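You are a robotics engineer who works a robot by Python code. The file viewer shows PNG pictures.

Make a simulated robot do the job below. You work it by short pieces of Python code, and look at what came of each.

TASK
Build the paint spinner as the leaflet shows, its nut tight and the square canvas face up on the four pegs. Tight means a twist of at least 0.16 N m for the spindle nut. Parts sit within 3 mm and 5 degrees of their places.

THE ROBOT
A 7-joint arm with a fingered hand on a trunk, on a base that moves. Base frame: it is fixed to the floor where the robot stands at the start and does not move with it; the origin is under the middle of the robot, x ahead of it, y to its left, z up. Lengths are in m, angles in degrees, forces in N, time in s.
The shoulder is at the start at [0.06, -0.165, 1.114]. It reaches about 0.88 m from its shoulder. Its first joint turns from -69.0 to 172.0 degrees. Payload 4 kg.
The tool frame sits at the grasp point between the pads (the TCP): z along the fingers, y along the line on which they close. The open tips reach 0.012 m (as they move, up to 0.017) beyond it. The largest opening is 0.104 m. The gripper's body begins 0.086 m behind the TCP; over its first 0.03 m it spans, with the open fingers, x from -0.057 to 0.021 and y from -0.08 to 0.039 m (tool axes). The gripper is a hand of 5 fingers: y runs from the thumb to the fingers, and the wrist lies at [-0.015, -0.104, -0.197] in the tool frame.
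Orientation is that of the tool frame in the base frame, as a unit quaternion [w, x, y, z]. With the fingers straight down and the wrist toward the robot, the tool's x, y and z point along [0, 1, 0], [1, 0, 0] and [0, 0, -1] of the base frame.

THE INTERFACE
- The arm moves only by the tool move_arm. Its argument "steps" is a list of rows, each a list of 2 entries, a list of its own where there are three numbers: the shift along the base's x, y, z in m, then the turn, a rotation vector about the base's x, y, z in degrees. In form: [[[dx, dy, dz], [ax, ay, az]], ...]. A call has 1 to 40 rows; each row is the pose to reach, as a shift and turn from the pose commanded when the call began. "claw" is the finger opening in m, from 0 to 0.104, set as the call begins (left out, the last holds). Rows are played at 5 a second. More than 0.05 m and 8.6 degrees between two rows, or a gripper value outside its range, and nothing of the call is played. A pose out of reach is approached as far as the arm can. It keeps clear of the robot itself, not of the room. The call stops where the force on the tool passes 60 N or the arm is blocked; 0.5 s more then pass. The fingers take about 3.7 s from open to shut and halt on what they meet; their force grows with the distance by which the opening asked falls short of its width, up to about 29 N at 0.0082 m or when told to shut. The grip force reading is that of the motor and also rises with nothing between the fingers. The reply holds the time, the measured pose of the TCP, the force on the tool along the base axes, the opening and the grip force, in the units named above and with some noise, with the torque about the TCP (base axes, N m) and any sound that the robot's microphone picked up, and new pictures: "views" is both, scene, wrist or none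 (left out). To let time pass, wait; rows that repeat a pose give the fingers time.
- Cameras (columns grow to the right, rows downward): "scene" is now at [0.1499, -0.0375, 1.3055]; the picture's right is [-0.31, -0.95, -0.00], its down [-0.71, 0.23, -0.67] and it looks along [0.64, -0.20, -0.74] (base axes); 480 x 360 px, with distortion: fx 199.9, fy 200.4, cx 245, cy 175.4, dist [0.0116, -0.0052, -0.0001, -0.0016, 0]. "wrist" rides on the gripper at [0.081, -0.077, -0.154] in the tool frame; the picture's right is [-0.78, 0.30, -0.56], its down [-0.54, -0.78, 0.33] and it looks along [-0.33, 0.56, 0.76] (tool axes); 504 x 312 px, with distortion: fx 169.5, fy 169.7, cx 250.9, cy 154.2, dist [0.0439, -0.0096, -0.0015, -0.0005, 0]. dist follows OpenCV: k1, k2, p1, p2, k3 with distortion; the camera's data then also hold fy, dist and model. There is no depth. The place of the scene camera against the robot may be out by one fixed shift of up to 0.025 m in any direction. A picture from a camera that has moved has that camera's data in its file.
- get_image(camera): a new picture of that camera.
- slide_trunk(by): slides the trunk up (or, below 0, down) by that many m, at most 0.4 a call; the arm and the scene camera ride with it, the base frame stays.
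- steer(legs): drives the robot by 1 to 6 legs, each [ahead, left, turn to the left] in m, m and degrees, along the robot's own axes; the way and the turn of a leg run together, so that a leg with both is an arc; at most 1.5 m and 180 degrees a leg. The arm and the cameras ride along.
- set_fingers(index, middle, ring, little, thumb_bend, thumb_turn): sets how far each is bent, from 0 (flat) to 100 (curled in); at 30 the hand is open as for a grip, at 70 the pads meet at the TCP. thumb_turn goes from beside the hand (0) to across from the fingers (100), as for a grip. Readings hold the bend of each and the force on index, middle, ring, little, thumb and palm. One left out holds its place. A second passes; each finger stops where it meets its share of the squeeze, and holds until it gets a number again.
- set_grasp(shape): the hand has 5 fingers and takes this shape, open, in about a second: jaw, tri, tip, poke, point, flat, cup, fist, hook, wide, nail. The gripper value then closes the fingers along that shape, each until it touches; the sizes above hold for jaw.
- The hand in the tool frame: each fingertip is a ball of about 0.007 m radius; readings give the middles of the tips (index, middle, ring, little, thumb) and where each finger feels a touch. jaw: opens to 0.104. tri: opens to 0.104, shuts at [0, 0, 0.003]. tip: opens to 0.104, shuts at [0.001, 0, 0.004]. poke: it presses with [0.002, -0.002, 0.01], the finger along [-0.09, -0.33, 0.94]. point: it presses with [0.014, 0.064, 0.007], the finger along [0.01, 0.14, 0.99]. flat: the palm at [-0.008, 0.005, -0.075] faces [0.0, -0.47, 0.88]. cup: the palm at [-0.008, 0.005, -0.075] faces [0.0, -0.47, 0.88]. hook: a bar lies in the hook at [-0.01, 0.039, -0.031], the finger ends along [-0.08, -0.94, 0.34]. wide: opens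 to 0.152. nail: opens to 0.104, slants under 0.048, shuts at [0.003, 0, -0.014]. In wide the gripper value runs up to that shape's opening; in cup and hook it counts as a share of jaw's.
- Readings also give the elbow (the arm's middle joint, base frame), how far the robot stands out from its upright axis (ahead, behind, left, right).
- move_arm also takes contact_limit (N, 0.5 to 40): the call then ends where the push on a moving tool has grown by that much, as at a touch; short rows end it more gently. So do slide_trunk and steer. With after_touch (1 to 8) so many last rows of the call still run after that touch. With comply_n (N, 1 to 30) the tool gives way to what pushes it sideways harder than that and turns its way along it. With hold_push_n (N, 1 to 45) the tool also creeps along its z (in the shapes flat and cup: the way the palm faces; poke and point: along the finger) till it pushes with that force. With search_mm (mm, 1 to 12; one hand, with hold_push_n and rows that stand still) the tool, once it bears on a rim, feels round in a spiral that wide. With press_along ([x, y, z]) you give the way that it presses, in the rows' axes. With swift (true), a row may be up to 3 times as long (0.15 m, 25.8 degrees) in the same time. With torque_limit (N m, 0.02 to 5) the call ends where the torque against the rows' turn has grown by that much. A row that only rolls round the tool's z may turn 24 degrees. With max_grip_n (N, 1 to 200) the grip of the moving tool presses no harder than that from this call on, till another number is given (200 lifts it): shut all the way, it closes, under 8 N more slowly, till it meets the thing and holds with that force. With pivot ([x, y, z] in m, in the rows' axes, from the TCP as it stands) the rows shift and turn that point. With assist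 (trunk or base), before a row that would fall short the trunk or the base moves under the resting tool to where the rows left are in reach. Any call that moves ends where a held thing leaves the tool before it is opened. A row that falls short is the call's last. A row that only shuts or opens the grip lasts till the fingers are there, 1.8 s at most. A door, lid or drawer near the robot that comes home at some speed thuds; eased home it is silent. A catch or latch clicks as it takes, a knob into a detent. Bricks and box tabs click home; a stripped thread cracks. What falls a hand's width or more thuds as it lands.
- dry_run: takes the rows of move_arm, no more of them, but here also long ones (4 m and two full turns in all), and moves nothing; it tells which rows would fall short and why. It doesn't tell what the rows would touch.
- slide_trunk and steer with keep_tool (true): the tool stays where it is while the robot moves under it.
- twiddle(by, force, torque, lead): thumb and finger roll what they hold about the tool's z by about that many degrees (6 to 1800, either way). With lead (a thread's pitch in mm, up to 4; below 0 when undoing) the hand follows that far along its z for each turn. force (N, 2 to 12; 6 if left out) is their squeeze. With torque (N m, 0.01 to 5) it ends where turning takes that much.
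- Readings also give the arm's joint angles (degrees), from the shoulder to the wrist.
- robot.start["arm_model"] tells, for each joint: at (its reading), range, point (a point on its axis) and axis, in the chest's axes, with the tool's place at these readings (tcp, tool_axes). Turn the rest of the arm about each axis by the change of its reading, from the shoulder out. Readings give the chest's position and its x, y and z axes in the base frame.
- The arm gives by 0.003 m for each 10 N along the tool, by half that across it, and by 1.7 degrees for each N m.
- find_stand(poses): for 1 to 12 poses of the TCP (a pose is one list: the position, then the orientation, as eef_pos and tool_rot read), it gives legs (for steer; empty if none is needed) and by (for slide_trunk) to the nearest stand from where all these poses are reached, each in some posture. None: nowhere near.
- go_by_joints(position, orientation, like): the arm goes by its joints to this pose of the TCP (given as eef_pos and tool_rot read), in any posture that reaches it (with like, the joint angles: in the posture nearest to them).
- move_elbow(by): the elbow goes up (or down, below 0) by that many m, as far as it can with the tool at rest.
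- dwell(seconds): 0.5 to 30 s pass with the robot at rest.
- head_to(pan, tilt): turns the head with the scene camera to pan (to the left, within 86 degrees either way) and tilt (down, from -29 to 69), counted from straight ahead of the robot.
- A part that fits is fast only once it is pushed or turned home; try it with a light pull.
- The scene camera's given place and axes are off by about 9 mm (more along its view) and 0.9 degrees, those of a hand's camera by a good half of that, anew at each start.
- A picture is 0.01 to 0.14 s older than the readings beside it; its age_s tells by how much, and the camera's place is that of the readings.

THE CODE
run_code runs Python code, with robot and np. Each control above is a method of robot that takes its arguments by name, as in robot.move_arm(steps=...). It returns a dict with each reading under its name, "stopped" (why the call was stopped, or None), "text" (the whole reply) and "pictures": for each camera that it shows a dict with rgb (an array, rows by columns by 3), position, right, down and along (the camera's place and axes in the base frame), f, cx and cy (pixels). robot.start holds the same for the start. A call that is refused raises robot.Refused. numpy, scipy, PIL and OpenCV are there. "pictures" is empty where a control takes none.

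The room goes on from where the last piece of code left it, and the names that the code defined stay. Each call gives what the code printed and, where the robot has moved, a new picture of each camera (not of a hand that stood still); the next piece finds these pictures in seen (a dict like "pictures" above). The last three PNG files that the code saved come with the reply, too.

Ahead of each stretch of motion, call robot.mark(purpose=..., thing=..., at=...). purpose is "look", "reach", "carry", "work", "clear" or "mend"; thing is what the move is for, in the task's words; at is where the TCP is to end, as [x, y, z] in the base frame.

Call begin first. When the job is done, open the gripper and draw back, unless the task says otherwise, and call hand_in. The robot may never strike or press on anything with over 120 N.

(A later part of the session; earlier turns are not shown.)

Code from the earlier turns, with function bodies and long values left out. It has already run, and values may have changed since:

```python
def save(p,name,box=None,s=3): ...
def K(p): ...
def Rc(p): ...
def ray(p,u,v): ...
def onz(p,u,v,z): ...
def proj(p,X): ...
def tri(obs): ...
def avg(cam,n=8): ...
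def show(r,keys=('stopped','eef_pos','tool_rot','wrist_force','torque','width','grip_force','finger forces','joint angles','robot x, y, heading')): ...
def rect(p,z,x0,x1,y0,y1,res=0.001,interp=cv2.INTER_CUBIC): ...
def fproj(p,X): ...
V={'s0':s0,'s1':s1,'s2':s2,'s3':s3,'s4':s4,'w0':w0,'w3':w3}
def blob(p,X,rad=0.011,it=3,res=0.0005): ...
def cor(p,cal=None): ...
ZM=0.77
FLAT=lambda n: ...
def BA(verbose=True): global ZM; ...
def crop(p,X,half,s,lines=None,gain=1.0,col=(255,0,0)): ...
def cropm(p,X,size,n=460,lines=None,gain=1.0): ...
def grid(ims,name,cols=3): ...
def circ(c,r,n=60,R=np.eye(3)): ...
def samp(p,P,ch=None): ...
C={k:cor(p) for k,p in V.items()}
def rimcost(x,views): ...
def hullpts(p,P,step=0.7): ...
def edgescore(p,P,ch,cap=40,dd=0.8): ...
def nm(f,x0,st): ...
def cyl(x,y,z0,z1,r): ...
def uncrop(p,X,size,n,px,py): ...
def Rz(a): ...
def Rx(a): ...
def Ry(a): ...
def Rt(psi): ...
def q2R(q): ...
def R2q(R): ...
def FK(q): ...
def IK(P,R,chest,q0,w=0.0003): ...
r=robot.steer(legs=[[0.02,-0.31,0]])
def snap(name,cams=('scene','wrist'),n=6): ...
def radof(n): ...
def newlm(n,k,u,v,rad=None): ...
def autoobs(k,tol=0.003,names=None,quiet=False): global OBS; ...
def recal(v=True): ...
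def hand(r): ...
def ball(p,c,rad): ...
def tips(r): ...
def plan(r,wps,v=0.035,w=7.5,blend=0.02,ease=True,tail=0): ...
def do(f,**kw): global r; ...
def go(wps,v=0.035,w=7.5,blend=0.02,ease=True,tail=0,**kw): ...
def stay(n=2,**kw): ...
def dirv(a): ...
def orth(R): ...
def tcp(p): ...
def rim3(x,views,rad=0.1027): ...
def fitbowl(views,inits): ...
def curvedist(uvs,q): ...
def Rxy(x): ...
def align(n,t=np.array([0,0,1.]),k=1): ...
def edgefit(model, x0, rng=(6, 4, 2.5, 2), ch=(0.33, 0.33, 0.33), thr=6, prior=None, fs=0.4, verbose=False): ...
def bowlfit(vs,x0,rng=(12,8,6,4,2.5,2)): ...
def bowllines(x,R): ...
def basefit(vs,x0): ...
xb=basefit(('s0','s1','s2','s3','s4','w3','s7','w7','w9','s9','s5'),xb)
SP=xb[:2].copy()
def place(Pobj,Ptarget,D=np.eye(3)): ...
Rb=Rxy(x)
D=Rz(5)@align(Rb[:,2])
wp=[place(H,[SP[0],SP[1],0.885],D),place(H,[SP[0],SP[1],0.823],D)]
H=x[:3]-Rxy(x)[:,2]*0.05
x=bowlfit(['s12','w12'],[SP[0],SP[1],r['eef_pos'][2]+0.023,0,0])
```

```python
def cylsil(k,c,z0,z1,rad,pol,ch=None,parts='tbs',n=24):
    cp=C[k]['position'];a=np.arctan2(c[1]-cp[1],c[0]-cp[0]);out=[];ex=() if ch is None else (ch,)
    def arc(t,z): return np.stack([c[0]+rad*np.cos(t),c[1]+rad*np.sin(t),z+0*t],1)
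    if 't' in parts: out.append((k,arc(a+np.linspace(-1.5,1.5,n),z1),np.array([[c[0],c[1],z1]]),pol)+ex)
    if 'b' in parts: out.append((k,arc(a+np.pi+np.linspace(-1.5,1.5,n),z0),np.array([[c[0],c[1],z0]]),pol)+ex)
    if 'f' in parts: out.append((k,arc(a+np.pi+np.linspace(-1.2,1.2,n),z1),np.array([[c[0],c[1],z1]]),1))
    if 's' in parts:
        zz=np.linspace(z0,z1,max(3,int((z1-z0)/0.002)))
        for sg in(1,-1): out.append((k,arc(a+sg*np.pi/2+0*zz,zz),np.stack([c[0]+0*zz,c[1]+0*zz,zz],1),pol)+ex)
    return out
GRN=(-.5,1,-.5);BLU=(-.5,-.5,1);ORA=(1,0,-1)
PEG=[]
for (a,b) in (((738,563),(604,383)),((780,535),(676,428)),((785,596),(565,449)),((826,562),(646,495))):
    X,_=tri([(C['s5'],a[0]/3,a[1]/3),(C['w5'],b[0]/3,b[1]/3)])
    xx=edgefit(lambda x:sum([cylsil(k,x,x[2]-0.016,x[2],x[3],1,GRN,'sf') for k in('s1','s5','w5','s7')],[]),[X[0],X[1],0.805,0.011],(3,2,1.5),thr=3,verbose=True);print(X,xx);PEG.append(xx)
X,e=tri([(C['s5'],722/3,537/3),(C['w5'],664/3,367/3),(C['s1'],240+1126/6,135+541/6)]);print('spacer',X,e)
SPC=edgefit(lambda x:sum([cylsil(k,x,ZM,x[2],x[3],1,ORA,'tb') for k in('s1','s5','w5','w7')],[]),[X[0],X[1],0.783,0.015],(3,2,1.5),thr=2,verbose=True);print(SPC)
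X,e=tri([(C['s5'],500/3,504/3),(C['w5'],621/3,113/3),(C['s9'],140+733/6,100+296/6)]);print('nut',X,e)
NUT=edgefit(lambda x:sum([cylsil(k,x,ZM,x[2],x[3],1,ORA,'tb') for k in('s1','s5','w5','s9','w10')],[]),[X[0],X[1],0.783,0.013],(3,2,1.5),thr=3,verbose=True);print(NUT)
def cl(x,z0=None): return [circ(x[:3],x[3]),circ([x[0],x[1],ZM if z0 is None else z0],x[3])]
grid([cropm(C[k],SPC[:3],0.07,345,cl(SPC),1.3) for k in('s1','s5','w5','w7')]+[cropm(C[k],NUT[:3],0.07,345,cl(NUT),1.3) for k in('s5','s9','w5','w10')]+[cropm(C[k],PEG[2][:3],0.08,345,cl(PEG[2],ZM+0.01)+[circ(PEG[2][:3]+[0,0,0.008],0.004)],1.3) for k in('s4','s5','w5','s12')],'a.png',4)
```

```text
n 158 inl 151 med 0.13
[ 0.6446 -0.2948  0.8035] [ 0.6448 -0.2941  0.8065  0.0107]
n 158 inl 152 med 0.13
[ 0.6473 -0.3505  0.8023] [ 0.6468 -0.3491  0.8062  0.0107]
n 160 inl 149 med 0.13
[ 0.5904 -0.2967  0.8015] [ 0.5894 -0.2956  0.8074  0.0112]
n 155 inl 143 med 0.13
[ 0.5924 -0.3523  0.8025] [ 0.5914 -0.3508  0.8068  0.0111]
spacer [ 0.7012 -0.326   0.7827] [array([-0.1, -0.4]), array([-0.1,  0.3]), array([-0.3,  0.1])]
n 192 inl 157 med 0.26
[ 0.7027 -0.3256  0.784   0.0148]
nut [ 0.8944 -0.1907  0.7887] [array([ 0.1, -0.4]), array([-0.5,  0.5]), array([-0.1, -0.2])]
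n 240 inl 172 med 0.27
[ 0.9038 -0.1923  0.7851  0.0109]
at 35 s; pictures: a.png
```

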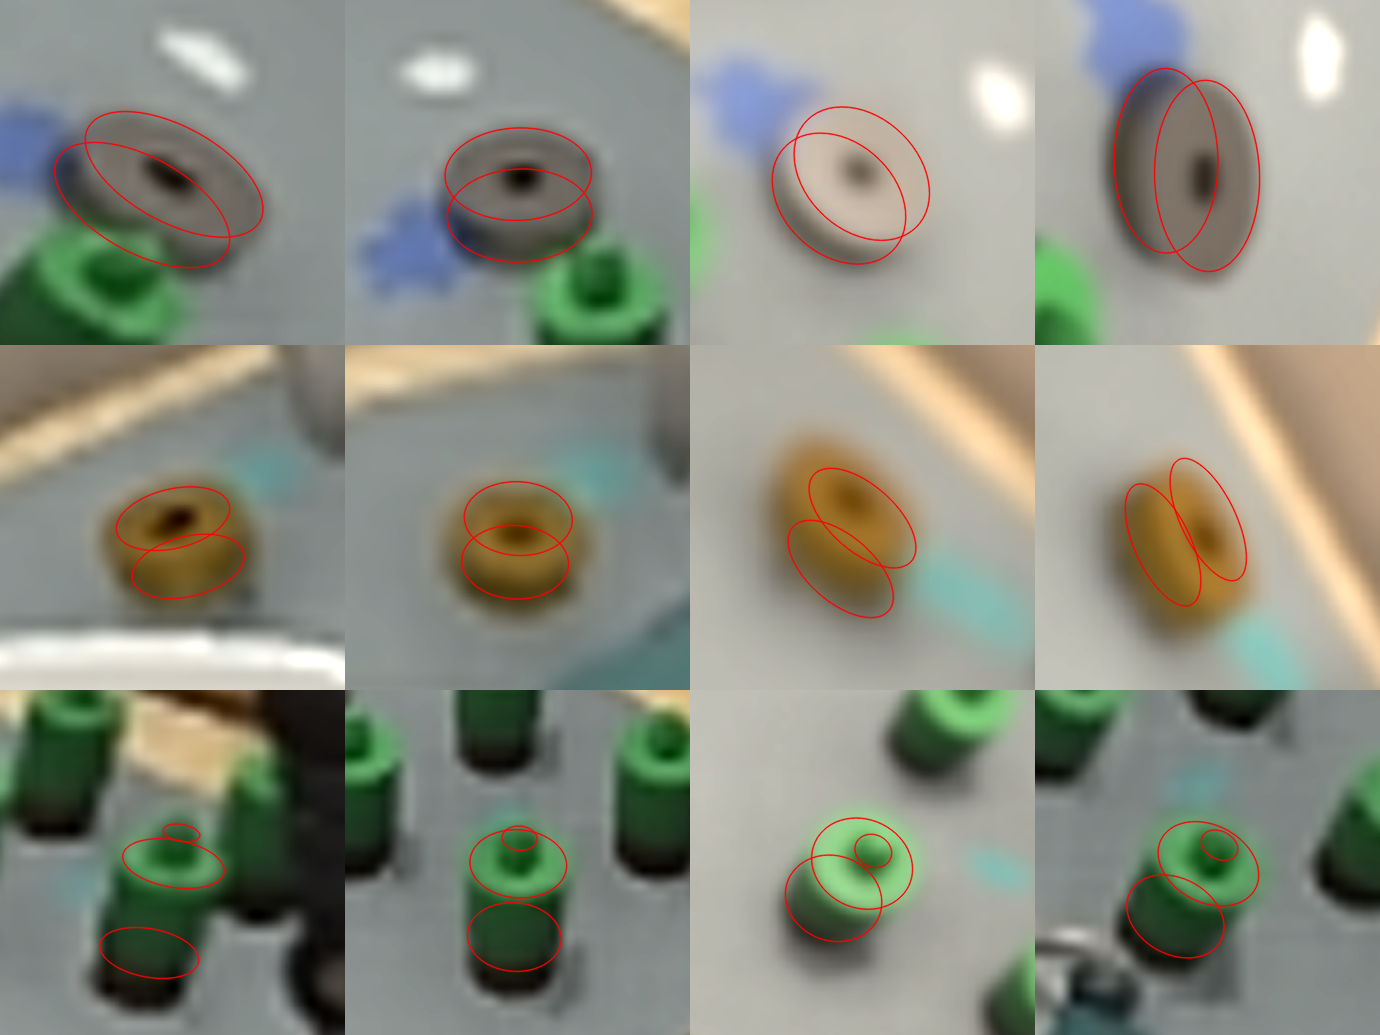

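```python
P,R=hand(r)
robot.mark(purpose="clear",thing="bowl",at=(P+[-0.01,-0.015,0.075]).tolist())
stay(1,claw=0.03)
go([(P+[-0.003,-0.003,0.045],None),(P+[-0.01,-0.015,0.075],align(R[:,2],np.array([0,0,-1.]),0.3)@R)],v=0.02)
robot.mark(purpose="reach",thing="spacer",at=[SPC[0],SPC[1],ZM+0.011])
do(robot.set_grasp,shape='tri');print(r['fingertips'])
G=np.r_[SPC[:2],ZM+0.012]-Rt(70)@[-0.002,0,0]
wp=[(G+[0,0.03,0.09],Rt(70)),(G+[0,0,0.045],None)]
print(robot.dry_run(steps=plan(r,wp))['text'])
go(wp,claw=0.046,tail=1);print(r['fingertips'])
snap('13')
x=bowlfit(['s13','w13'],[SP[0],SP[1],0.849,0,0],(3,2))
print(edgefit(lambda x:sum([cylsil(k,x,ZM,x[2],x[3],1,ORA,'tb') for k in('s13','w13')],[]),SPC,(3,2,1.5),thr=2,verbose=True))
grid([cropm(C[k],SPC[:3]+[0,0,0.02],0.16,690,cl(SPC)+[ball(C[k],t,0.0065) for t in tips(r)],1.3) for k in('s13','w13')],'a.png',2)
```

```text
stopped None; eef_pos [0.7631, 0.0711, 0.824]; wrist_force [-0.7, -0.3, -0.1]; torque [0.04, -0.02, 0.03]; width 0.0296; grip_force 0.0; finger forces [0.1, 0.1, 0.0, 0.1, 0.0, 0.0]; joint angles [20.7, 23.7, -23.6, 105.0, 64.0, -54.3, -36.7]; 
  >> mean force [-0.71, -0.37, 0.28]
  >> joints allow a turn about the tool's z of [70.0, -180.0]
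   psi 61.5 z [ 0.2928  0.3891 -0.8734] elbow [0.4039, -0.2327, 0.8377]
stopped None; eef_pos [0.7556, 0.0556, 0.8977]; wrist_force [-0.7, 0.0, -0.5]; torque [-0.01, -0.03, 0.0]; width 0.0301; grip_force 0.1; finger forces [0.0, 0.0, 0.0, 0.0, 0.1, 0.1]; joint angles [32.1, 26.6, -24.7, 111.3, 61.4, -70.5, -20.4]; 
  >> joints allow a turn about the tool's z of [110.0, -180.0]
   psi 61.0 z [ 0.2135  0.2774 -0.9367] elbow [0.4538, -0.2451, 0.8726]
stopped None; eef_pos [0.7555, 0.0558, 0.8974]; wrist_force [-0.1, -0.4, -0.1]; torque [0.0, -0.02, -0.04]; width 0.1034; grip_force 0.0; finger forces [0.0, 0.1, 0.0, 0.0, 0.1, 0.0]; joint angles [32.1, 26.6, -24.7, 111.2, 61.5, -70.4, -20.5]; 
   psi 60.9 z [ 0.2123  0.2799 -0.9363] elbow [0.4569, -0.2464, 0.8764]
[[0.0092, 0.0577, 0.0036], [-0.0096, 0.0567, 0.0037], [-0.025, -0.0063, -0.0529], [-0.0366, -0.0086, -0.0569], [-0.0008, -0.0587, 0.0019]]
every row is in reach
fingertips at the last pose, as now bent (base frame): [[0.71, -0.267, 0.828], [0.727, -0.274, 0.827], [0.72, -0.34, 0.884], [0.73, -0.346, 0.888], [0.679, -0.381, 0.829]]
stopped None; eef_pos [0.6984, -0.3242, 0.8304]; wrist_force [-0.1, 0.1, 0.3]; torque [0.02, -0.04, -0.01]; width 0.0441; grip_force 0.1; finger forces [0.1, 0.0, 0.0, 0.1, 0.0, 0.0]; joint angles [22.1, 57.4, -4.9, 83.0, 91.5, -91.8, -68.6]; 
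  >> joints allow a turn about the tool's z of [140.0, -120.0]
   psi 70.0 z [-0.0027 -0.0036 -1.    ] elbow [0.3655, -0.3858, 0.9612]
[[0.0082, 0.0296, 0.0035], [-0.0084, 0.0294, 0.0036], [-0.026, -0.0075, -0.0543], [-0.0374, -0.0079, -0.0621], [0.0001, -0.0309, 0.0025]]
n 182 inl 182 med 0.12
rim [0.8359 0.1421 0.8482] n [-0.0095 -0.006   0.9999] hole [0.8364 0.1424 0.7982]
n 96 inl 67 med 0.37
[ 0.7029 -0.3259  0.7825  0.0147]
at 42 s; pictures: scene, wrist, a.png
```

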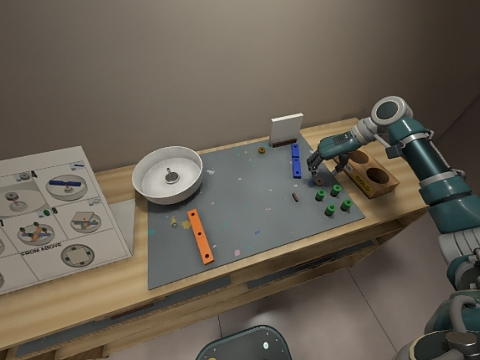

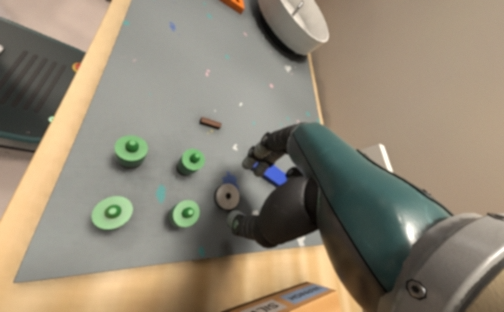

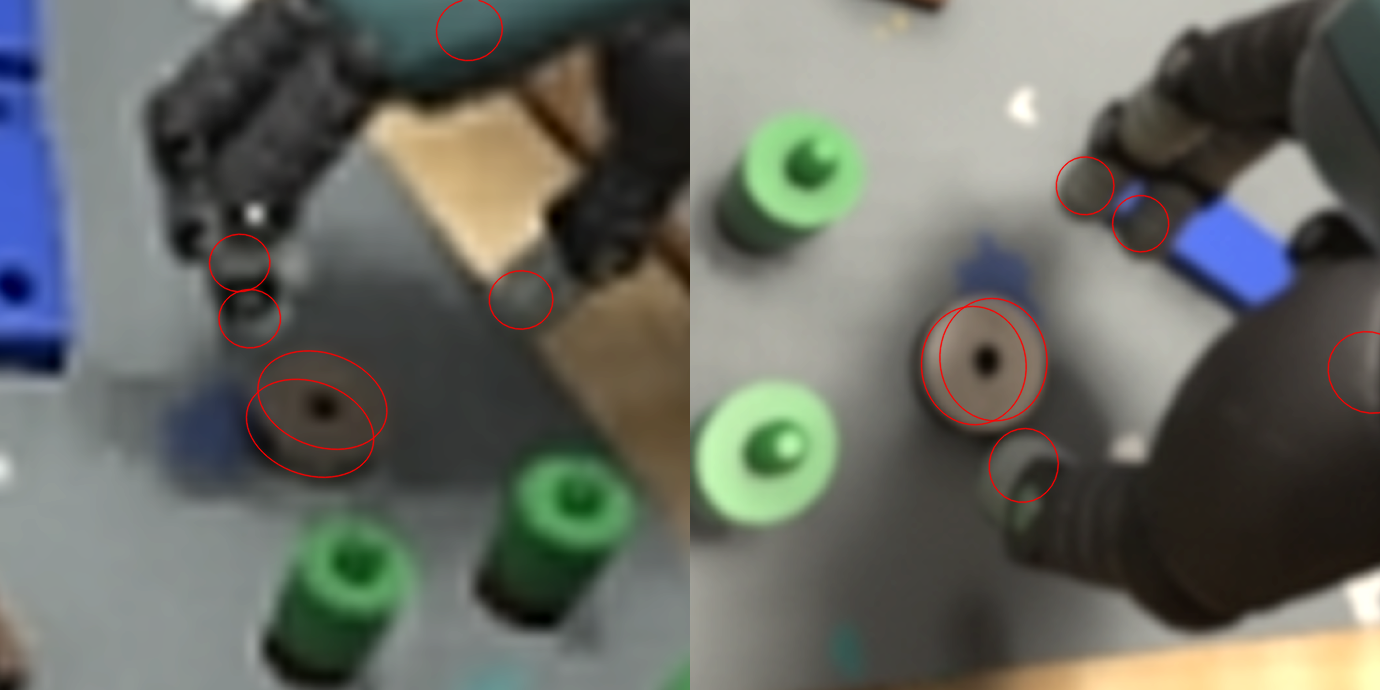

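```python
autoobs('s13');autoobs('w13');recal()
def hole(vs,X,rad=0.008):
    obs=[(C[k],*blob(C[k],X,rad,4,0.00025)[0]) for k in vs];return tri(obs)
H,e=hole(['s13','w13','s5','w5','w7','s1'],[0.7013,-0.3256,0.783]);print(H,e)
def here():
    p=avg('wrist',1);P,R=tcp(p);r['eef_pos']=P.tolist();r['tool_rot']=R2q(R);return P,R
print(here()[0])
go([([H[0],H[1],ZM+0.022],Rt(70))],v=0.02)
here()
go([([H[0],H[1],ZM+0.003],Rt(70))],v=0.003,ease=False,contact_limit=2)
print(r['eef_pos'],here()[0]);print(r['fingertips'])
```

```text
s13 ['bh1', 'bh3', 'blue1', 'oh1', 'oh2', 'oh3', 'pink', 'pink2', 'teal1', 'teal2', 'white2', 'teal3', 'spot1', 'spot2', 'yell1', 'teal5']
w13 ['teal2', 'white2', 'teal4', 'spot1', 'spot2', 'teal5']
rms 0.20180378477166594 ZM 0.7731515874357789 0.004418373666230451
{'scene': array([ 0.0014, -0.0029, -0.0007, -0.0045, -0.0001,  0.0129,  0.0004, -0.0112, -0.005 ]), 'wrist': array([ 0.006 , -0.0034,  0.0033, -0.0061,  0.0074, -0.0016])}
sd [0.0006 0.0012 0.0007 0.0008 0.0007 0.0005 0.0004 0.0004 0.0045 0.0025 0.0015 0.0034 0.0008 0.0008 0.0006]
  res w5 yell1 [-0.1774  0.8224]
  res w9 oh3 [0.763  0.7637]
  res w13 spot1 [ 0.1973 -0.9176]
[ 0.7021 -0.3258  0.7842] [array([ 0. , -0.2]), array([ 0.5, -0.4]), array([-0., -0.]), array([-0.2,  0.4]), array([-0.2, -0.1]), array([0.2, 0.1])]
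[ 0.6978 -0.3251  0.8291]
stopped None; eef_pos [0.704, -0.3248, 0.7966]; wrist_force [0.6, 0.4, 0.2]; torque [-0.03, 0.02, -0.01]; width 0.0441; grip_force 0.2; finger forces [0.0, 0.1, 0.0, 0.1, 0.1, 0.0]; joint angles [21.2, 55.1, -6.2, 80.0, 89.6, -89.4, -72.5]; 
  >> joints allow a turn about the tool's z of [150.0, -110.0]
   psi 70.3 z [ 0.0036 -0.0027 -1.    ] elbow [0.364, -0.3809, 0.95]
stopped stopped in row 8: the force on the tool changed by as much as was asked; the commanded pose now lies on the row's line, as far along as the tool got; eef_pos [0.7038, -0.3265, 0.7815]; wrist_force [0.0, -0.2, -0.3]; torque [-0.04, 0.02, 0.01]; width 0.0438; grip_force 0.1; finger forces [0.0, 0.0, 0.0, 0.1, 0.3, 0.1]; joint angles [20.1, 54.5, -6.2, 78.7, 89.1, -88.1, -73.9]; 
  >> joints allow a turn about the tool's z of [300.0, -110.0]
  >> stopped in row 8 the force on the tool changed by as much as was asked; the commanded pose now lies on the row's line, as far along as the tool got
   psi 69.7 z [ 0.0036 -0.0027 -1.    ] elbow [0.3607, -0.3756, 0.9436]
[0.7038, -0.3265, 0.7815] [ 0.7027 -0.3269  0.7824]
[[0.0082, 0.0296, 0.0035], [-0.0084, 0.0294, 0.0036], [-0.026, -0.0075, -0.0543], [-0.0374, -0.0079, -0.0621], [-0.0015, -0.0315, 0.0028]]
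at 46 s; pictures: scene, wrist
```

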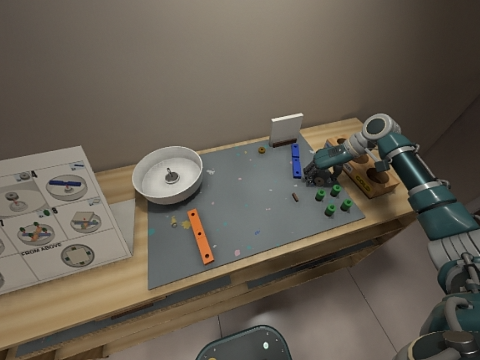

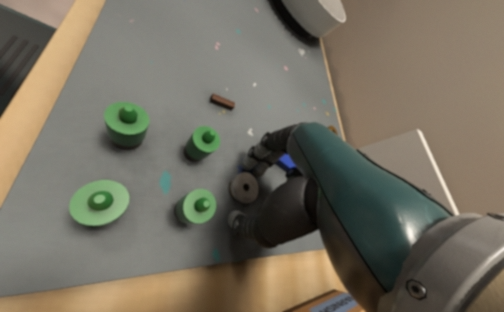

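```python
print(np.array([tcp(avg('wrist',1))[0] for i in range(5)]))
do(robot.move_arm,steps=[[[0,0,0.0005],[0,0,0]]]*2,claw=0.0,max_grip_n=12);print(r['fingertips'])
snap('14')
grid([cropm(C[k],SPC[:3]+[0,0,0.0],0.1,690,cl(SPC)[:1]+[ball(C[k],t,0.0065) for t in tips(r)],1.5) for k in('s14','w14')],'a.png',2)
```

```text
[[ 0.7027 -0.3269  0.7824]
 [ 0.7027 -0.3269  0.7824]
 [ 0.7027 -0.3269  0.7824]
 [ 0.7027 -0.3269  0.7824]
 [ 0.7027 -0.3269  0.7824]]
stopped None; eef_pos [0.7025, -0.3266, 0.7816]; wrist_force [0.0, -0.1, 0.1]; torque [-0.02, 0.02, -0.01]; width 0.0226; grip_force 11.7; finger forces [5.9, 5.3, 0.0, 0.0, 11.0, 0.1]; joint angles [19.9, 54.6, -6.1, 78.8, 89.2, -88.1, -73.9]; 
  >> touch [[0.0067, 0.0142, 0.0038], [-0.0042, 0.0154, 0.003], None, None, [-0.0012, -0.0153, 0.0034]]
  >> joints allow a turn about the tool's z of [300.0, -110.0]
   psi 69.7 z [ 0.0039 -0.0007 -1.    ] elbow [0.3607, -0.3756, 0.9436]
[[0.0098, 0.0171, 0.0041], [-0.0077, 0.0176, 0.0039], [-0.0252, -0.0069, -0.061], [-0.0361, -0.0068, -0.0675], [-0.0001, -0.0211, 0.0031]]
at 48 s; pictures: scene, wrist, a.png
```

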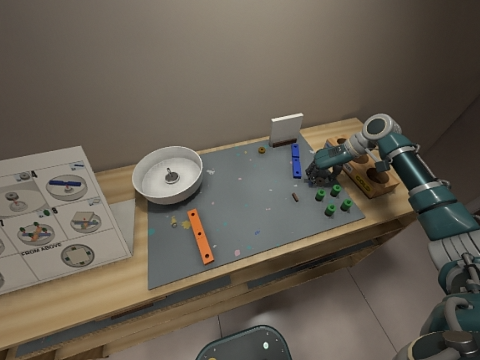

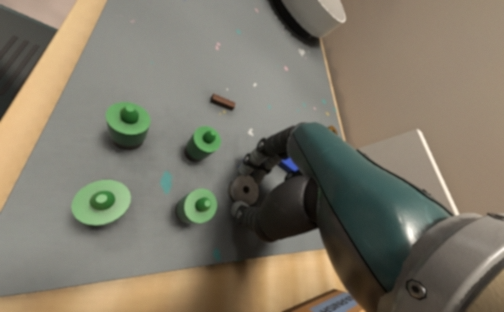

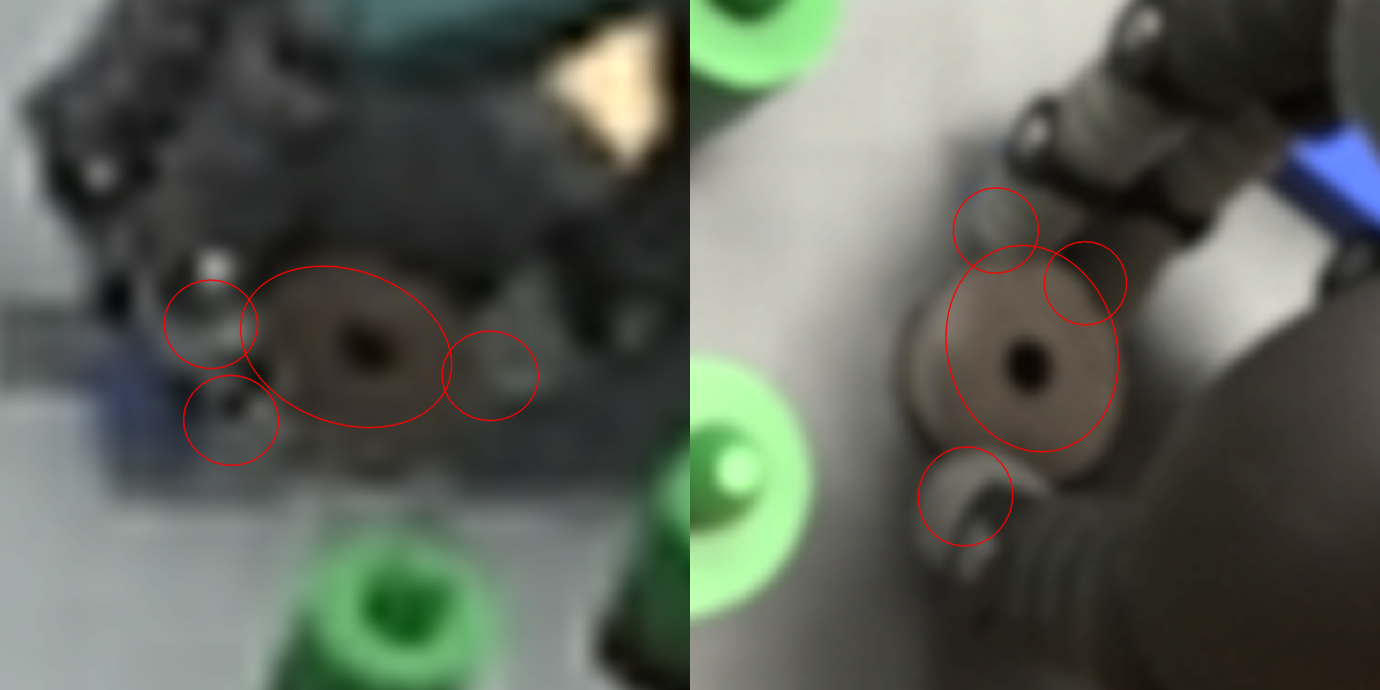

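```python
def intool(k,X): P,R=tcp(V[k]);return R.T@(X-P)
def fromtool(k,x): P,R=tcp(V[k]);return P+R@x
uv,c,rn,H=blob(C['w14'],[0.7021,-0.328,ZM+0.011],0.008,5,0.00025);Ht=intool('w14',H);print(uv,H,Ht)
robot.mark(purpose="carry",thing="spacer",at=[SP[0],SP[1],ZM+0.049])
P,R=here()
T=np.array([SP[0],SP[1],ZM+0.079+0.011+0.028])-Rt(70)@Ht
go([(P+[0,0,0.05],None),([0.74,-0.15,0.90],Rt(70)),(T,Rt(70))],tail=1)
snap('15')
uv,c,rn,H=blob(C['w15'],fromtool('w15',Ht),0.008,5,0.00025);print(uv,H,intool('w15',H))
def spl(S=None,zt=0.079): 
    S=SP if S is None else S
    return [circ([S[0],S[1],ZM+0.040],0.02),circ([S[0],S[1],ZM+zt],0.004)]
grid([cropm(C[k],[SP[0],SP[1],0.85],0.12,690,spl(),1.2) for k in('s15','w15')],'a.png',2)
```

```text
[245.7013 189.2765] [ 0.7015 -0.3289  0.7842] [-0.0011 -0.0012 -0.0023]
stopped None; eef_pos [0.8344, 0.1466, 0.8893]; wrist_force [0.2, 0.3, -0.3]; torque [0.0, 0.02, -0.04]; width 0.0232; grip_force 11.9; finger forces [6.9, 5.7, 0.0, 0.0, 11.5, 0.0]; joint angles [58.4, 7.8, -40.5, 73.7, 60.4, -82.6, -27.1]; 
  >> touch [[0.0077, 0.0142, 0.0037], [-0.006, 0.0144, 0.0042], None, None, [-0.0003, -0.0152, 0.003]]
  >> joints allow a turn about the tool's z of [110.0, -60.0]
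   psi 69.8 z [-0.0045  0.0089 -1.    ] elbow [0.5755, -0.137, 0.9621]
[246.5513 189.9389] [0.8355 0.1429 0.8907] [-0.0024 -0.0014 -0.0023]
at 52 s; pictures: scene, wrist, a.png
```

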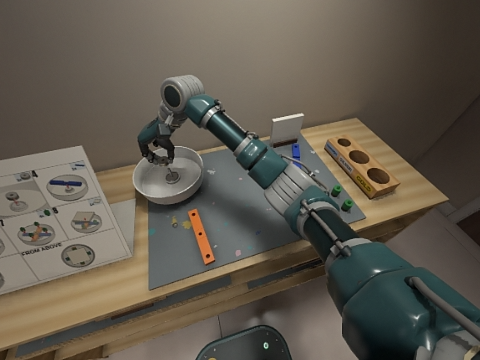

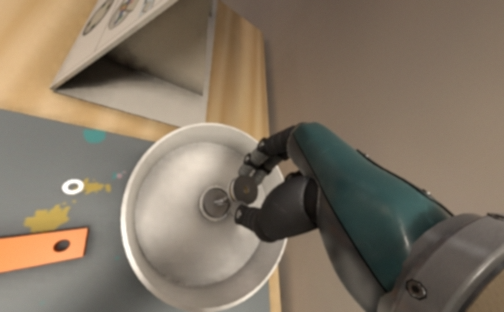

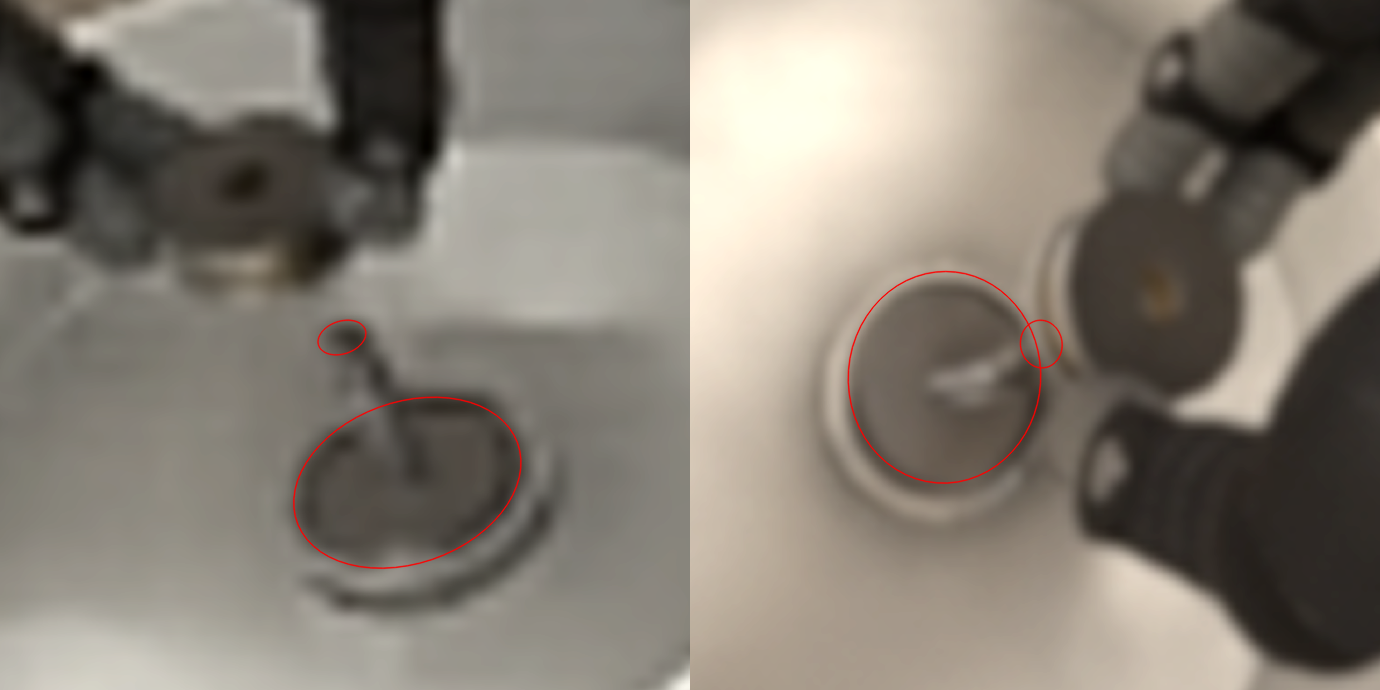

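```python
for k in ('s13','s15','w15'):
    a=edgefit(lambda x:[(k,circ(x[:3],0.1055,120),x[None,:3],1)],[SP[0],SP[1],0.8485],(3,2),thr=8,verbose=True)
    b=edgefit(lambda x:[(k,circ([x[0],x[1],ZM+0.0375],x[2],60),np.array([[x[0],x[1],ZM+0.0375]]),-1)],[SP[0],SP[1],0.0205],(3,2),thr=8,verbose=True)
    print(k,a,b)
H,e=hole(['s15','w15'],H);print('hole tri',H,e)
for k in('s15','w15'): print(k,blob(C[k],[0.8355,0.1429,0.8907],0.008,5,0.00025)[3])
print(edgefit(lambda x:[('w15',circ([x[0],x[1],0.8907],x[2],60),np.array([[x[0],x[1],0.8907]]),-1)],[0.8355,0.1429,0.0155],(3,2),thr=8,verbose=True))
print(edgefit(lambda x:[('w14',circ([x[0],x[1],0.7842],x[2],60),np.array([[x[0],x[1],0.7842]]),0)],[0.7015,-0.3289,0.0155],(3,2),thr=3,verbose=True))
print(tcp(V['w15']))
grid([cropm(C[k],[SP[0],SP[1],0.835],0.06,460,None,1.3) for k in('s12','s13','s14','w15','w12','s15')],'a.png',3)
```

```text
n 120 inl 120 med 0.11
n 59 inl 59 med 0.07
s13 [0.8353 0.1416 0.8496] [0.8371 0.1421 0.0203]
n 112 inl 102 med 0.12
n 56 inl 54 med 0.11
s15 [0.8348 0.1414 0.8504] [0.8377 0.1421 0.0207]
n 88 inl 87 med 0.11
n 60 inl 60 med 0.06
w15 [0.8358 0.1399 0.8494] [0.836  0.14   0.0207]
hole tri [0.8363 0.1446 0.8895] [array([ 0.5, -0.1]), array([ 0.1, -1.2])]
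s15 [0.8352 0.1456 0.8907]
w15 [0.8354 0.1429 0.8907]
n 51 inl 46 med 0.18
[0.8344 0.1442 0.0157]
n 58 inl 41 med 0.34
[ 0.7012 -0.3293  0.0166]
(array([0.8337, 0.145 , 0.8883]), array([[-0.9388,  0.3446, -0.0039],
       [ 0.3445,  0.9387,  0.0074],
       [ 0.0062,  0.0056, -1.    ]]))
at 52 s; pictures: a.png
```

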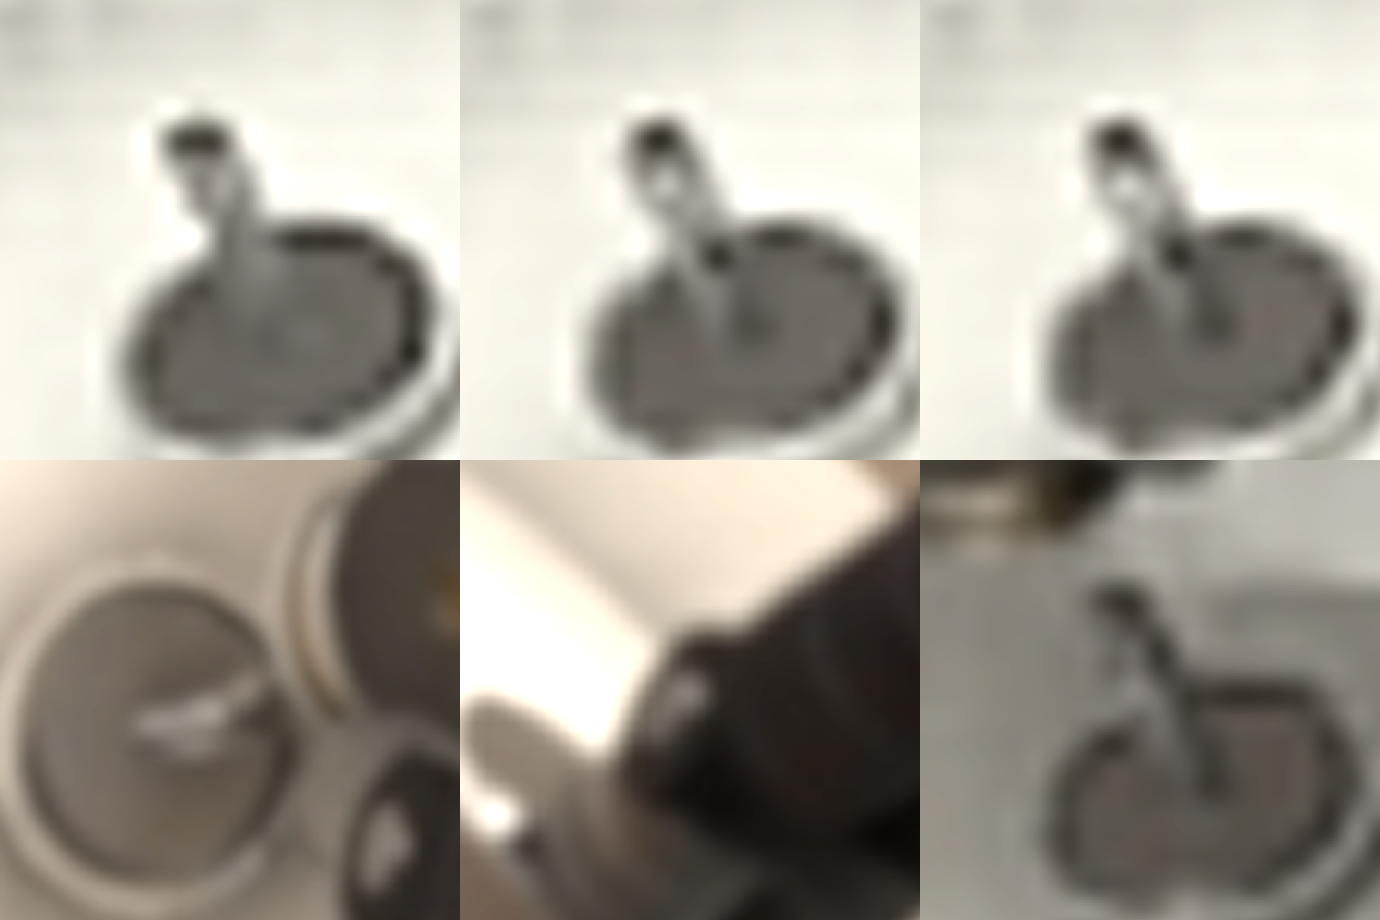

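```python
def station(k,verbose=False):
    a=edgefit(lambda x:[(k,circ(x[:3],0.1055,120),x[None,:3],1)],[SP[0],SP[1],0.8490],(4,3,2),thr=8,verbose=verbose);return a
def shift(d,v=0.02,R=None,**kw):
    P,Rr=hand(r);return go([(P+np.array(d),R)],v=v,**kw)
Ht=intool('w15',np.array([0.8346,0.1440,0.8907]));print(Ht)
shift([0.0005,-0.0039,-0.023],v=0.012,tail=1)
snap('16')
H=fromtool('w16',Ht)
print(H,station('w16'),station('s16'))
print(edgefit(lambda x:[('w16',circ([x[0],x[1],H[2]],x[2],60),np.array([[x[0],x[1],H[2]]]),-1)],[H[0],H[1],0.0155],(3,2),thr=8,verbose=True))
print(blob(C['s16'],H,0.008,5,0.00025)[3])
grid([cropm(C[k],[SP[0],SP[1],0.85],0.1,690,None,1.2) for k in('s16','w16')],'a.png',2)
```

```text
[-0.0012 -0.0007 -0.0024]
stopped None; eef_pos [0.8361, 0.1405, 0.8656]; wrist_force [-0.4, -0.7, -0.4]; torque [0.01, 0.02, -0.02]; width 0.0232; grip_force 12.2; finger forces [7.0, 5.7, 0.1, 0.0, 11.5, 0.0]; joint angles [56.5, 8.3, -40.8, 72.8, 60.1, -80.6, -29.1]; 
  >> touch [[0.007, 0.0136, 0.0039], [-0.0058, 0.0135, 0.0038], None, None, [-0.0002, -0.0143, 0.0037]]
  >> joints allow a turn about the tool's z of [130.0, -60.0]
   psi 69.8 z [-0.0045  0.0089 -1.    ] elbow [0.5692, -0.1373, 0.95]
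[0.8369 0.1403 0.8679] [0.8358 0.1414 0.8496] [0.835  0.1414 0.8502]
n 51 inl 46 med 0.13
[0.8368 0.1405 0.0157]
[0.8372 0.1405 0.8679]
at 53 s; pictures: scene, wrist, a.png
```

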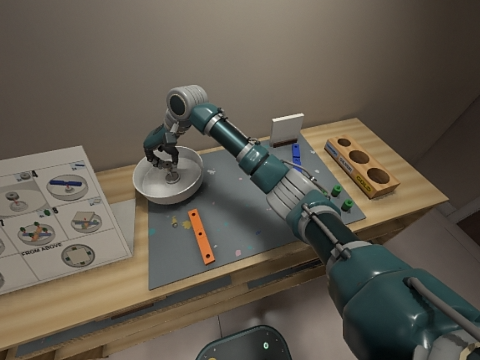

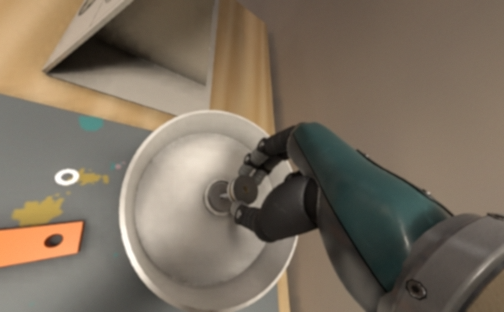

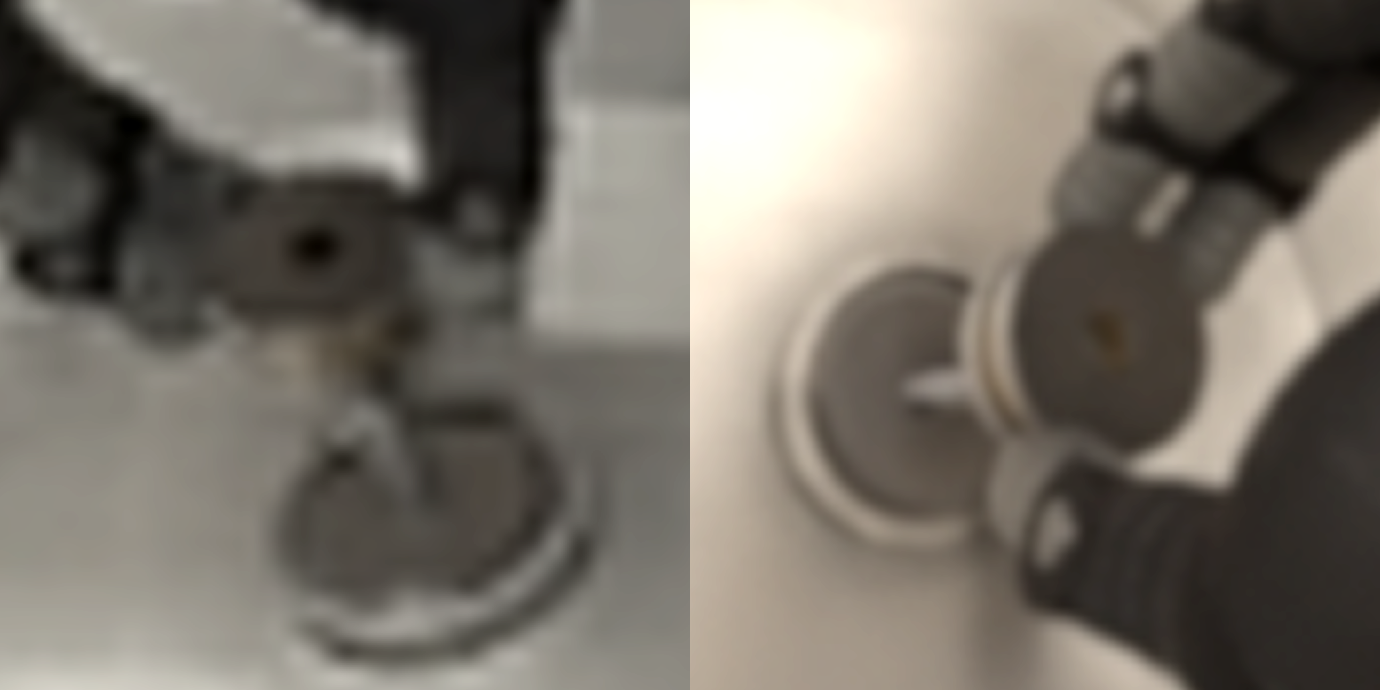

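```python
def insert(dxy,depth,limit=3,first=0.002,slow=0.012,v1=0.002,v2=0.005,**kw):
    rows=[[[dxy[0],dxy[1],-first],[0,0,0]]];z=first
    while z<depth-1e-6:
        z=min(depth,z+(v1 if z<slow else v2));rows.append([[dxy[0],dxy[1],-z],[0,0,0]])
    return do(robot.move_arm,steps=rows,contact_limit=limit,**kw)
insert([-0.0015,0.0009],0.048)
snap('17');print(fromtool('w17',Ht))
grid([cropm(C[k],[SP[0],SP[1],0.84],0.1,690,None,1.2) for k in('s17','w17')],'a.png',2)
```

```text
stopped stopped in row 5: the force on the tool changed by as much as was asked; the commanded pose now lies on the row's line, as far along as the tool got; eef_pos [0.8359, 0.1393, 0.8598]; wrist_force [1.3, 1.9, -0.4]; torque [0.04, -0.04, -0.01]; width 0.0233; grip_force 11.7; finger forces [7.3, 6.9, 0.1, 0.0, 11.1, 0.0]; joint angles [55.8, 8.5, -40.8, 73.3, 59.9, -80.2, -29.1]; 
  >> touch [[0.0069, 0.015, 0.0034], [-0.0055, 0.0138, 0.0046], None, None, [-0.0003, -0.0141, 0.0023]]
  >> joints allow a turn about the tool's z of [130.0, -60.0]
  >> stopped in row 5 the force on the tool changed by as much as was asked; the commanded pose now lies on the row's line, as far along as the tool got
   psi 69.8 z [-0.0022  0.0105 -0.9999] elbow [0.5651, -0.1368, 0.9492]
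[0.8349 0.1406 0.8635]
at 55 s; pictures: scene, wrist, a.png
```

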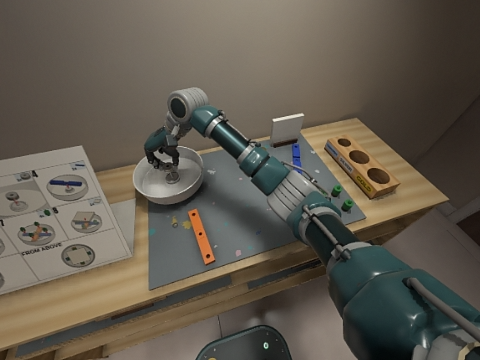

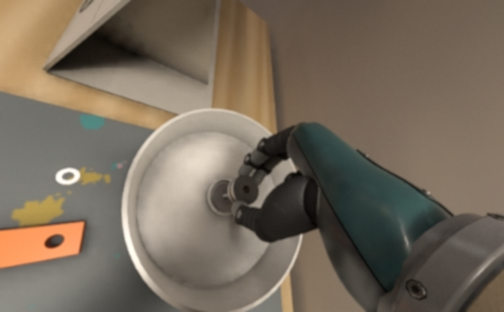

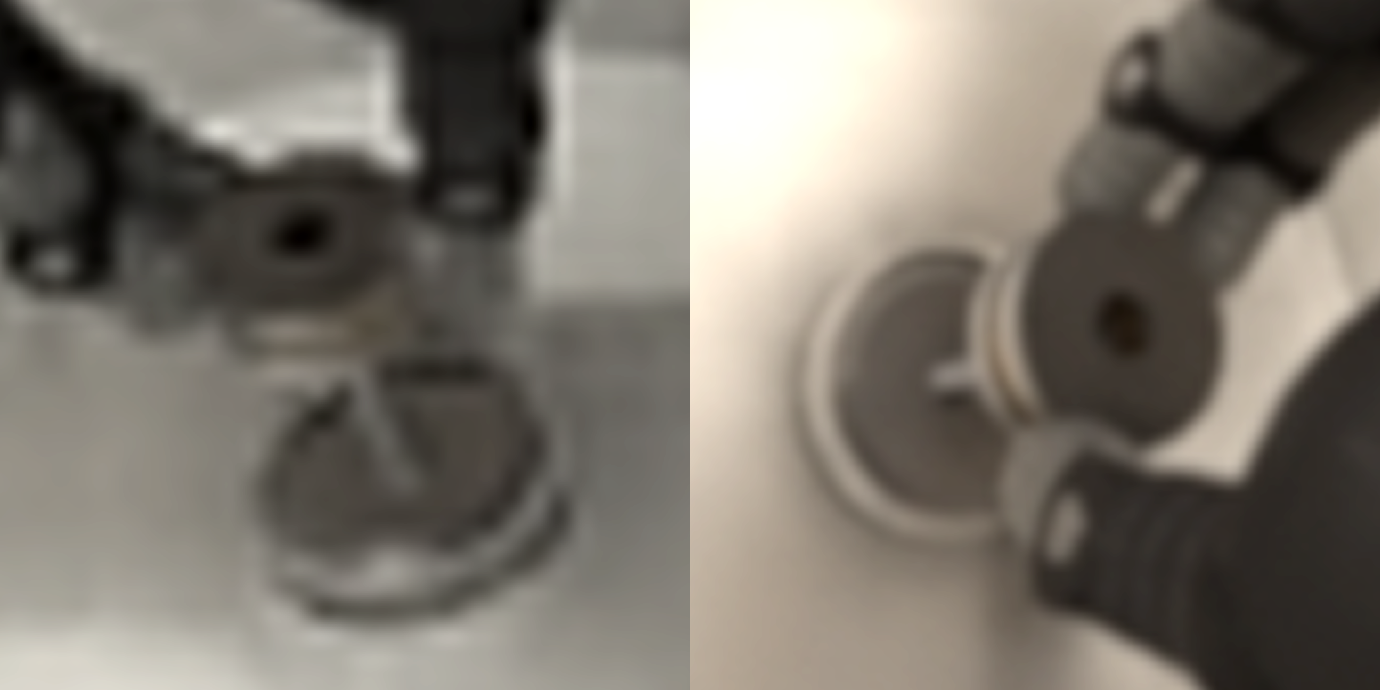

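```python
insert([0.0005,0.0008],0.042,limit=5,first=0.0005,slow=0.006)
snap('18');print(fromtool('w18',Ht))
grid([cropm(C[k],[SP[0],SP[1],0.84],0.1,690,None,1.2) for k in('s18','w18')],'a.png',2)
```

```text
stopped stopped in row 7: the force on the tool changed by as much as was asked; the commanded pose now lies on the row's line, as far along as the tool got; eef_pos [0.8362, 0.1427, 0.8481]; wrist_force [-0.3, -0.3, -1.1]; torque [0.0, 0.04, 0.02]; width 0.0216; grip_force 12.0; finger forces [7.1, 5.0, 0.0, 0.1, 11.2, 0.0]; joint angles [55.1, 8.1, -41.2, 72.0, 59.4, -78.9, -30.1]; 
  >> touch [[0.0067, 0.0149, 0.0034], [-0.0065, 0.0142, 0.0036], None, None, [-0.0005, -0.0161, 0.0032]]
  >> joints allow a turn about the tool's z of [130.0, -50.0]
  >> stopped in row 7 the force on the tool changed by as much as was asked; the commanded pose now lies on the row's line, as far along as the tool got
   psi 69.8 z [-0.0045  0.0089 -1.    ] elbow [0.5638, -0.1357, 0.9447]
[0.8376 0.1422 0.8508]
at 57 s; pictures: scene, wrist, a.png
```

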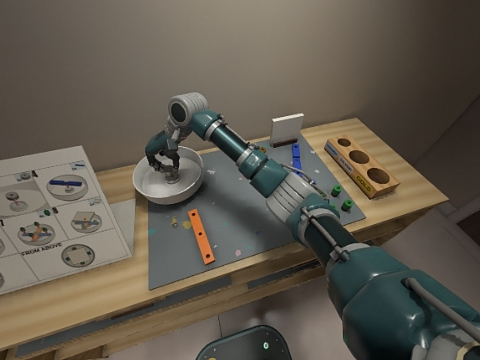

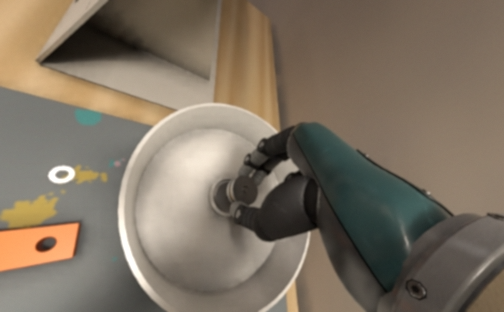

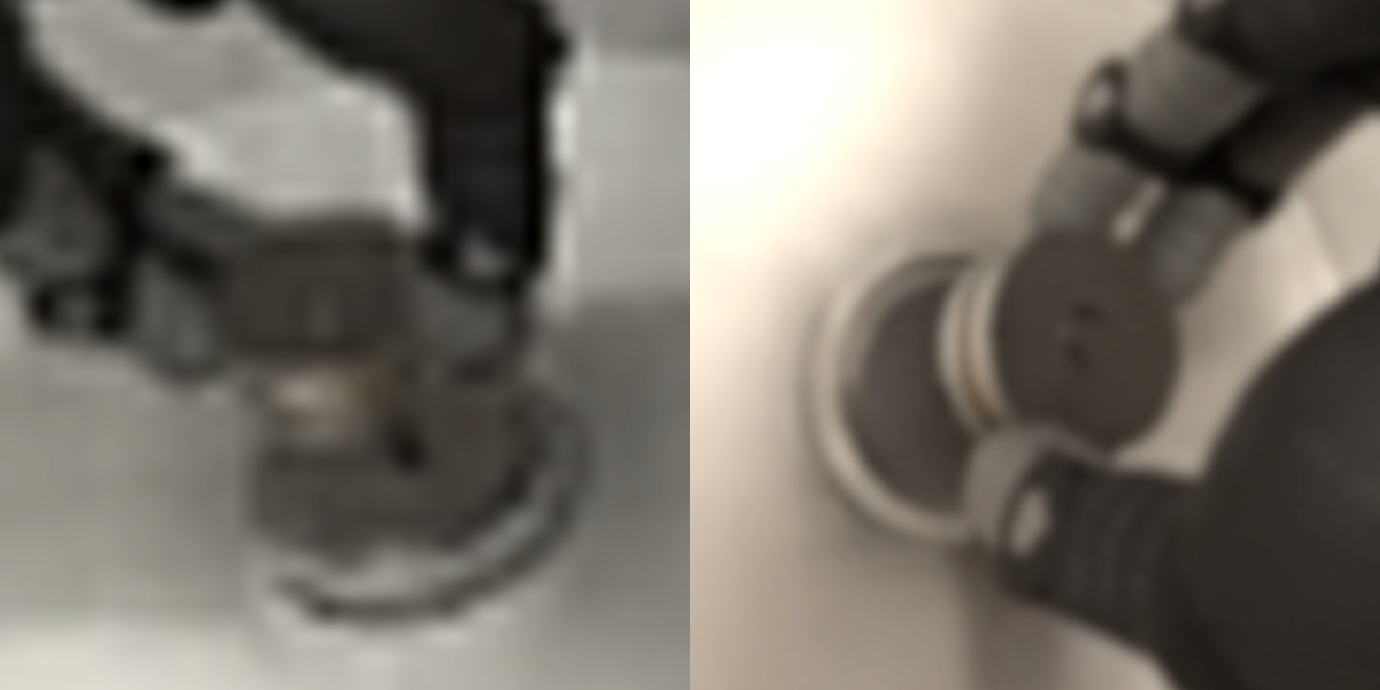

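```python
insert([0,0],0.030,limit=7,first=0.002,slow=0.0,v2=0.003)
snap('19');print(fromtool('w19',Ht))
grid([cropm(C[k],[SP[0],SP[1],0.83],0.1,690,None,1.2) for k in('s19','w19')],'a.png',2)
```

```text
stopped None; eef_pos [0.8352, 0.1416, 0.8213]; wrist_force [1.4, 1.2, 3.8]; torque [-0.01, 0.01, 0.0]; width 0.0214; grip_force 12.2; finger forces [8.0, 6.2, 0.0, 0.0, 11.1, 0.0]; joint angles [52.8, 8.3, -41.7, 70.9, 58.8, -76.3, -32.0]; 
  >> touch [[0.007, 0.0142, 0.0036], [-0.0062, 0.0144, 0.0037], None, None, [-0.0004, -0.0169, 0.0028]]
  >> joints allow a turn about the tool's z of [160.0, -50.0]
   psi 69.8 z [-0.0022  0.0105 -0.9999] elbow [0.5562, -0.1373, 0.9332]
[0.836  0.1406 0.8244]
at 59 s; pictures: scene, wrist, a.png
```

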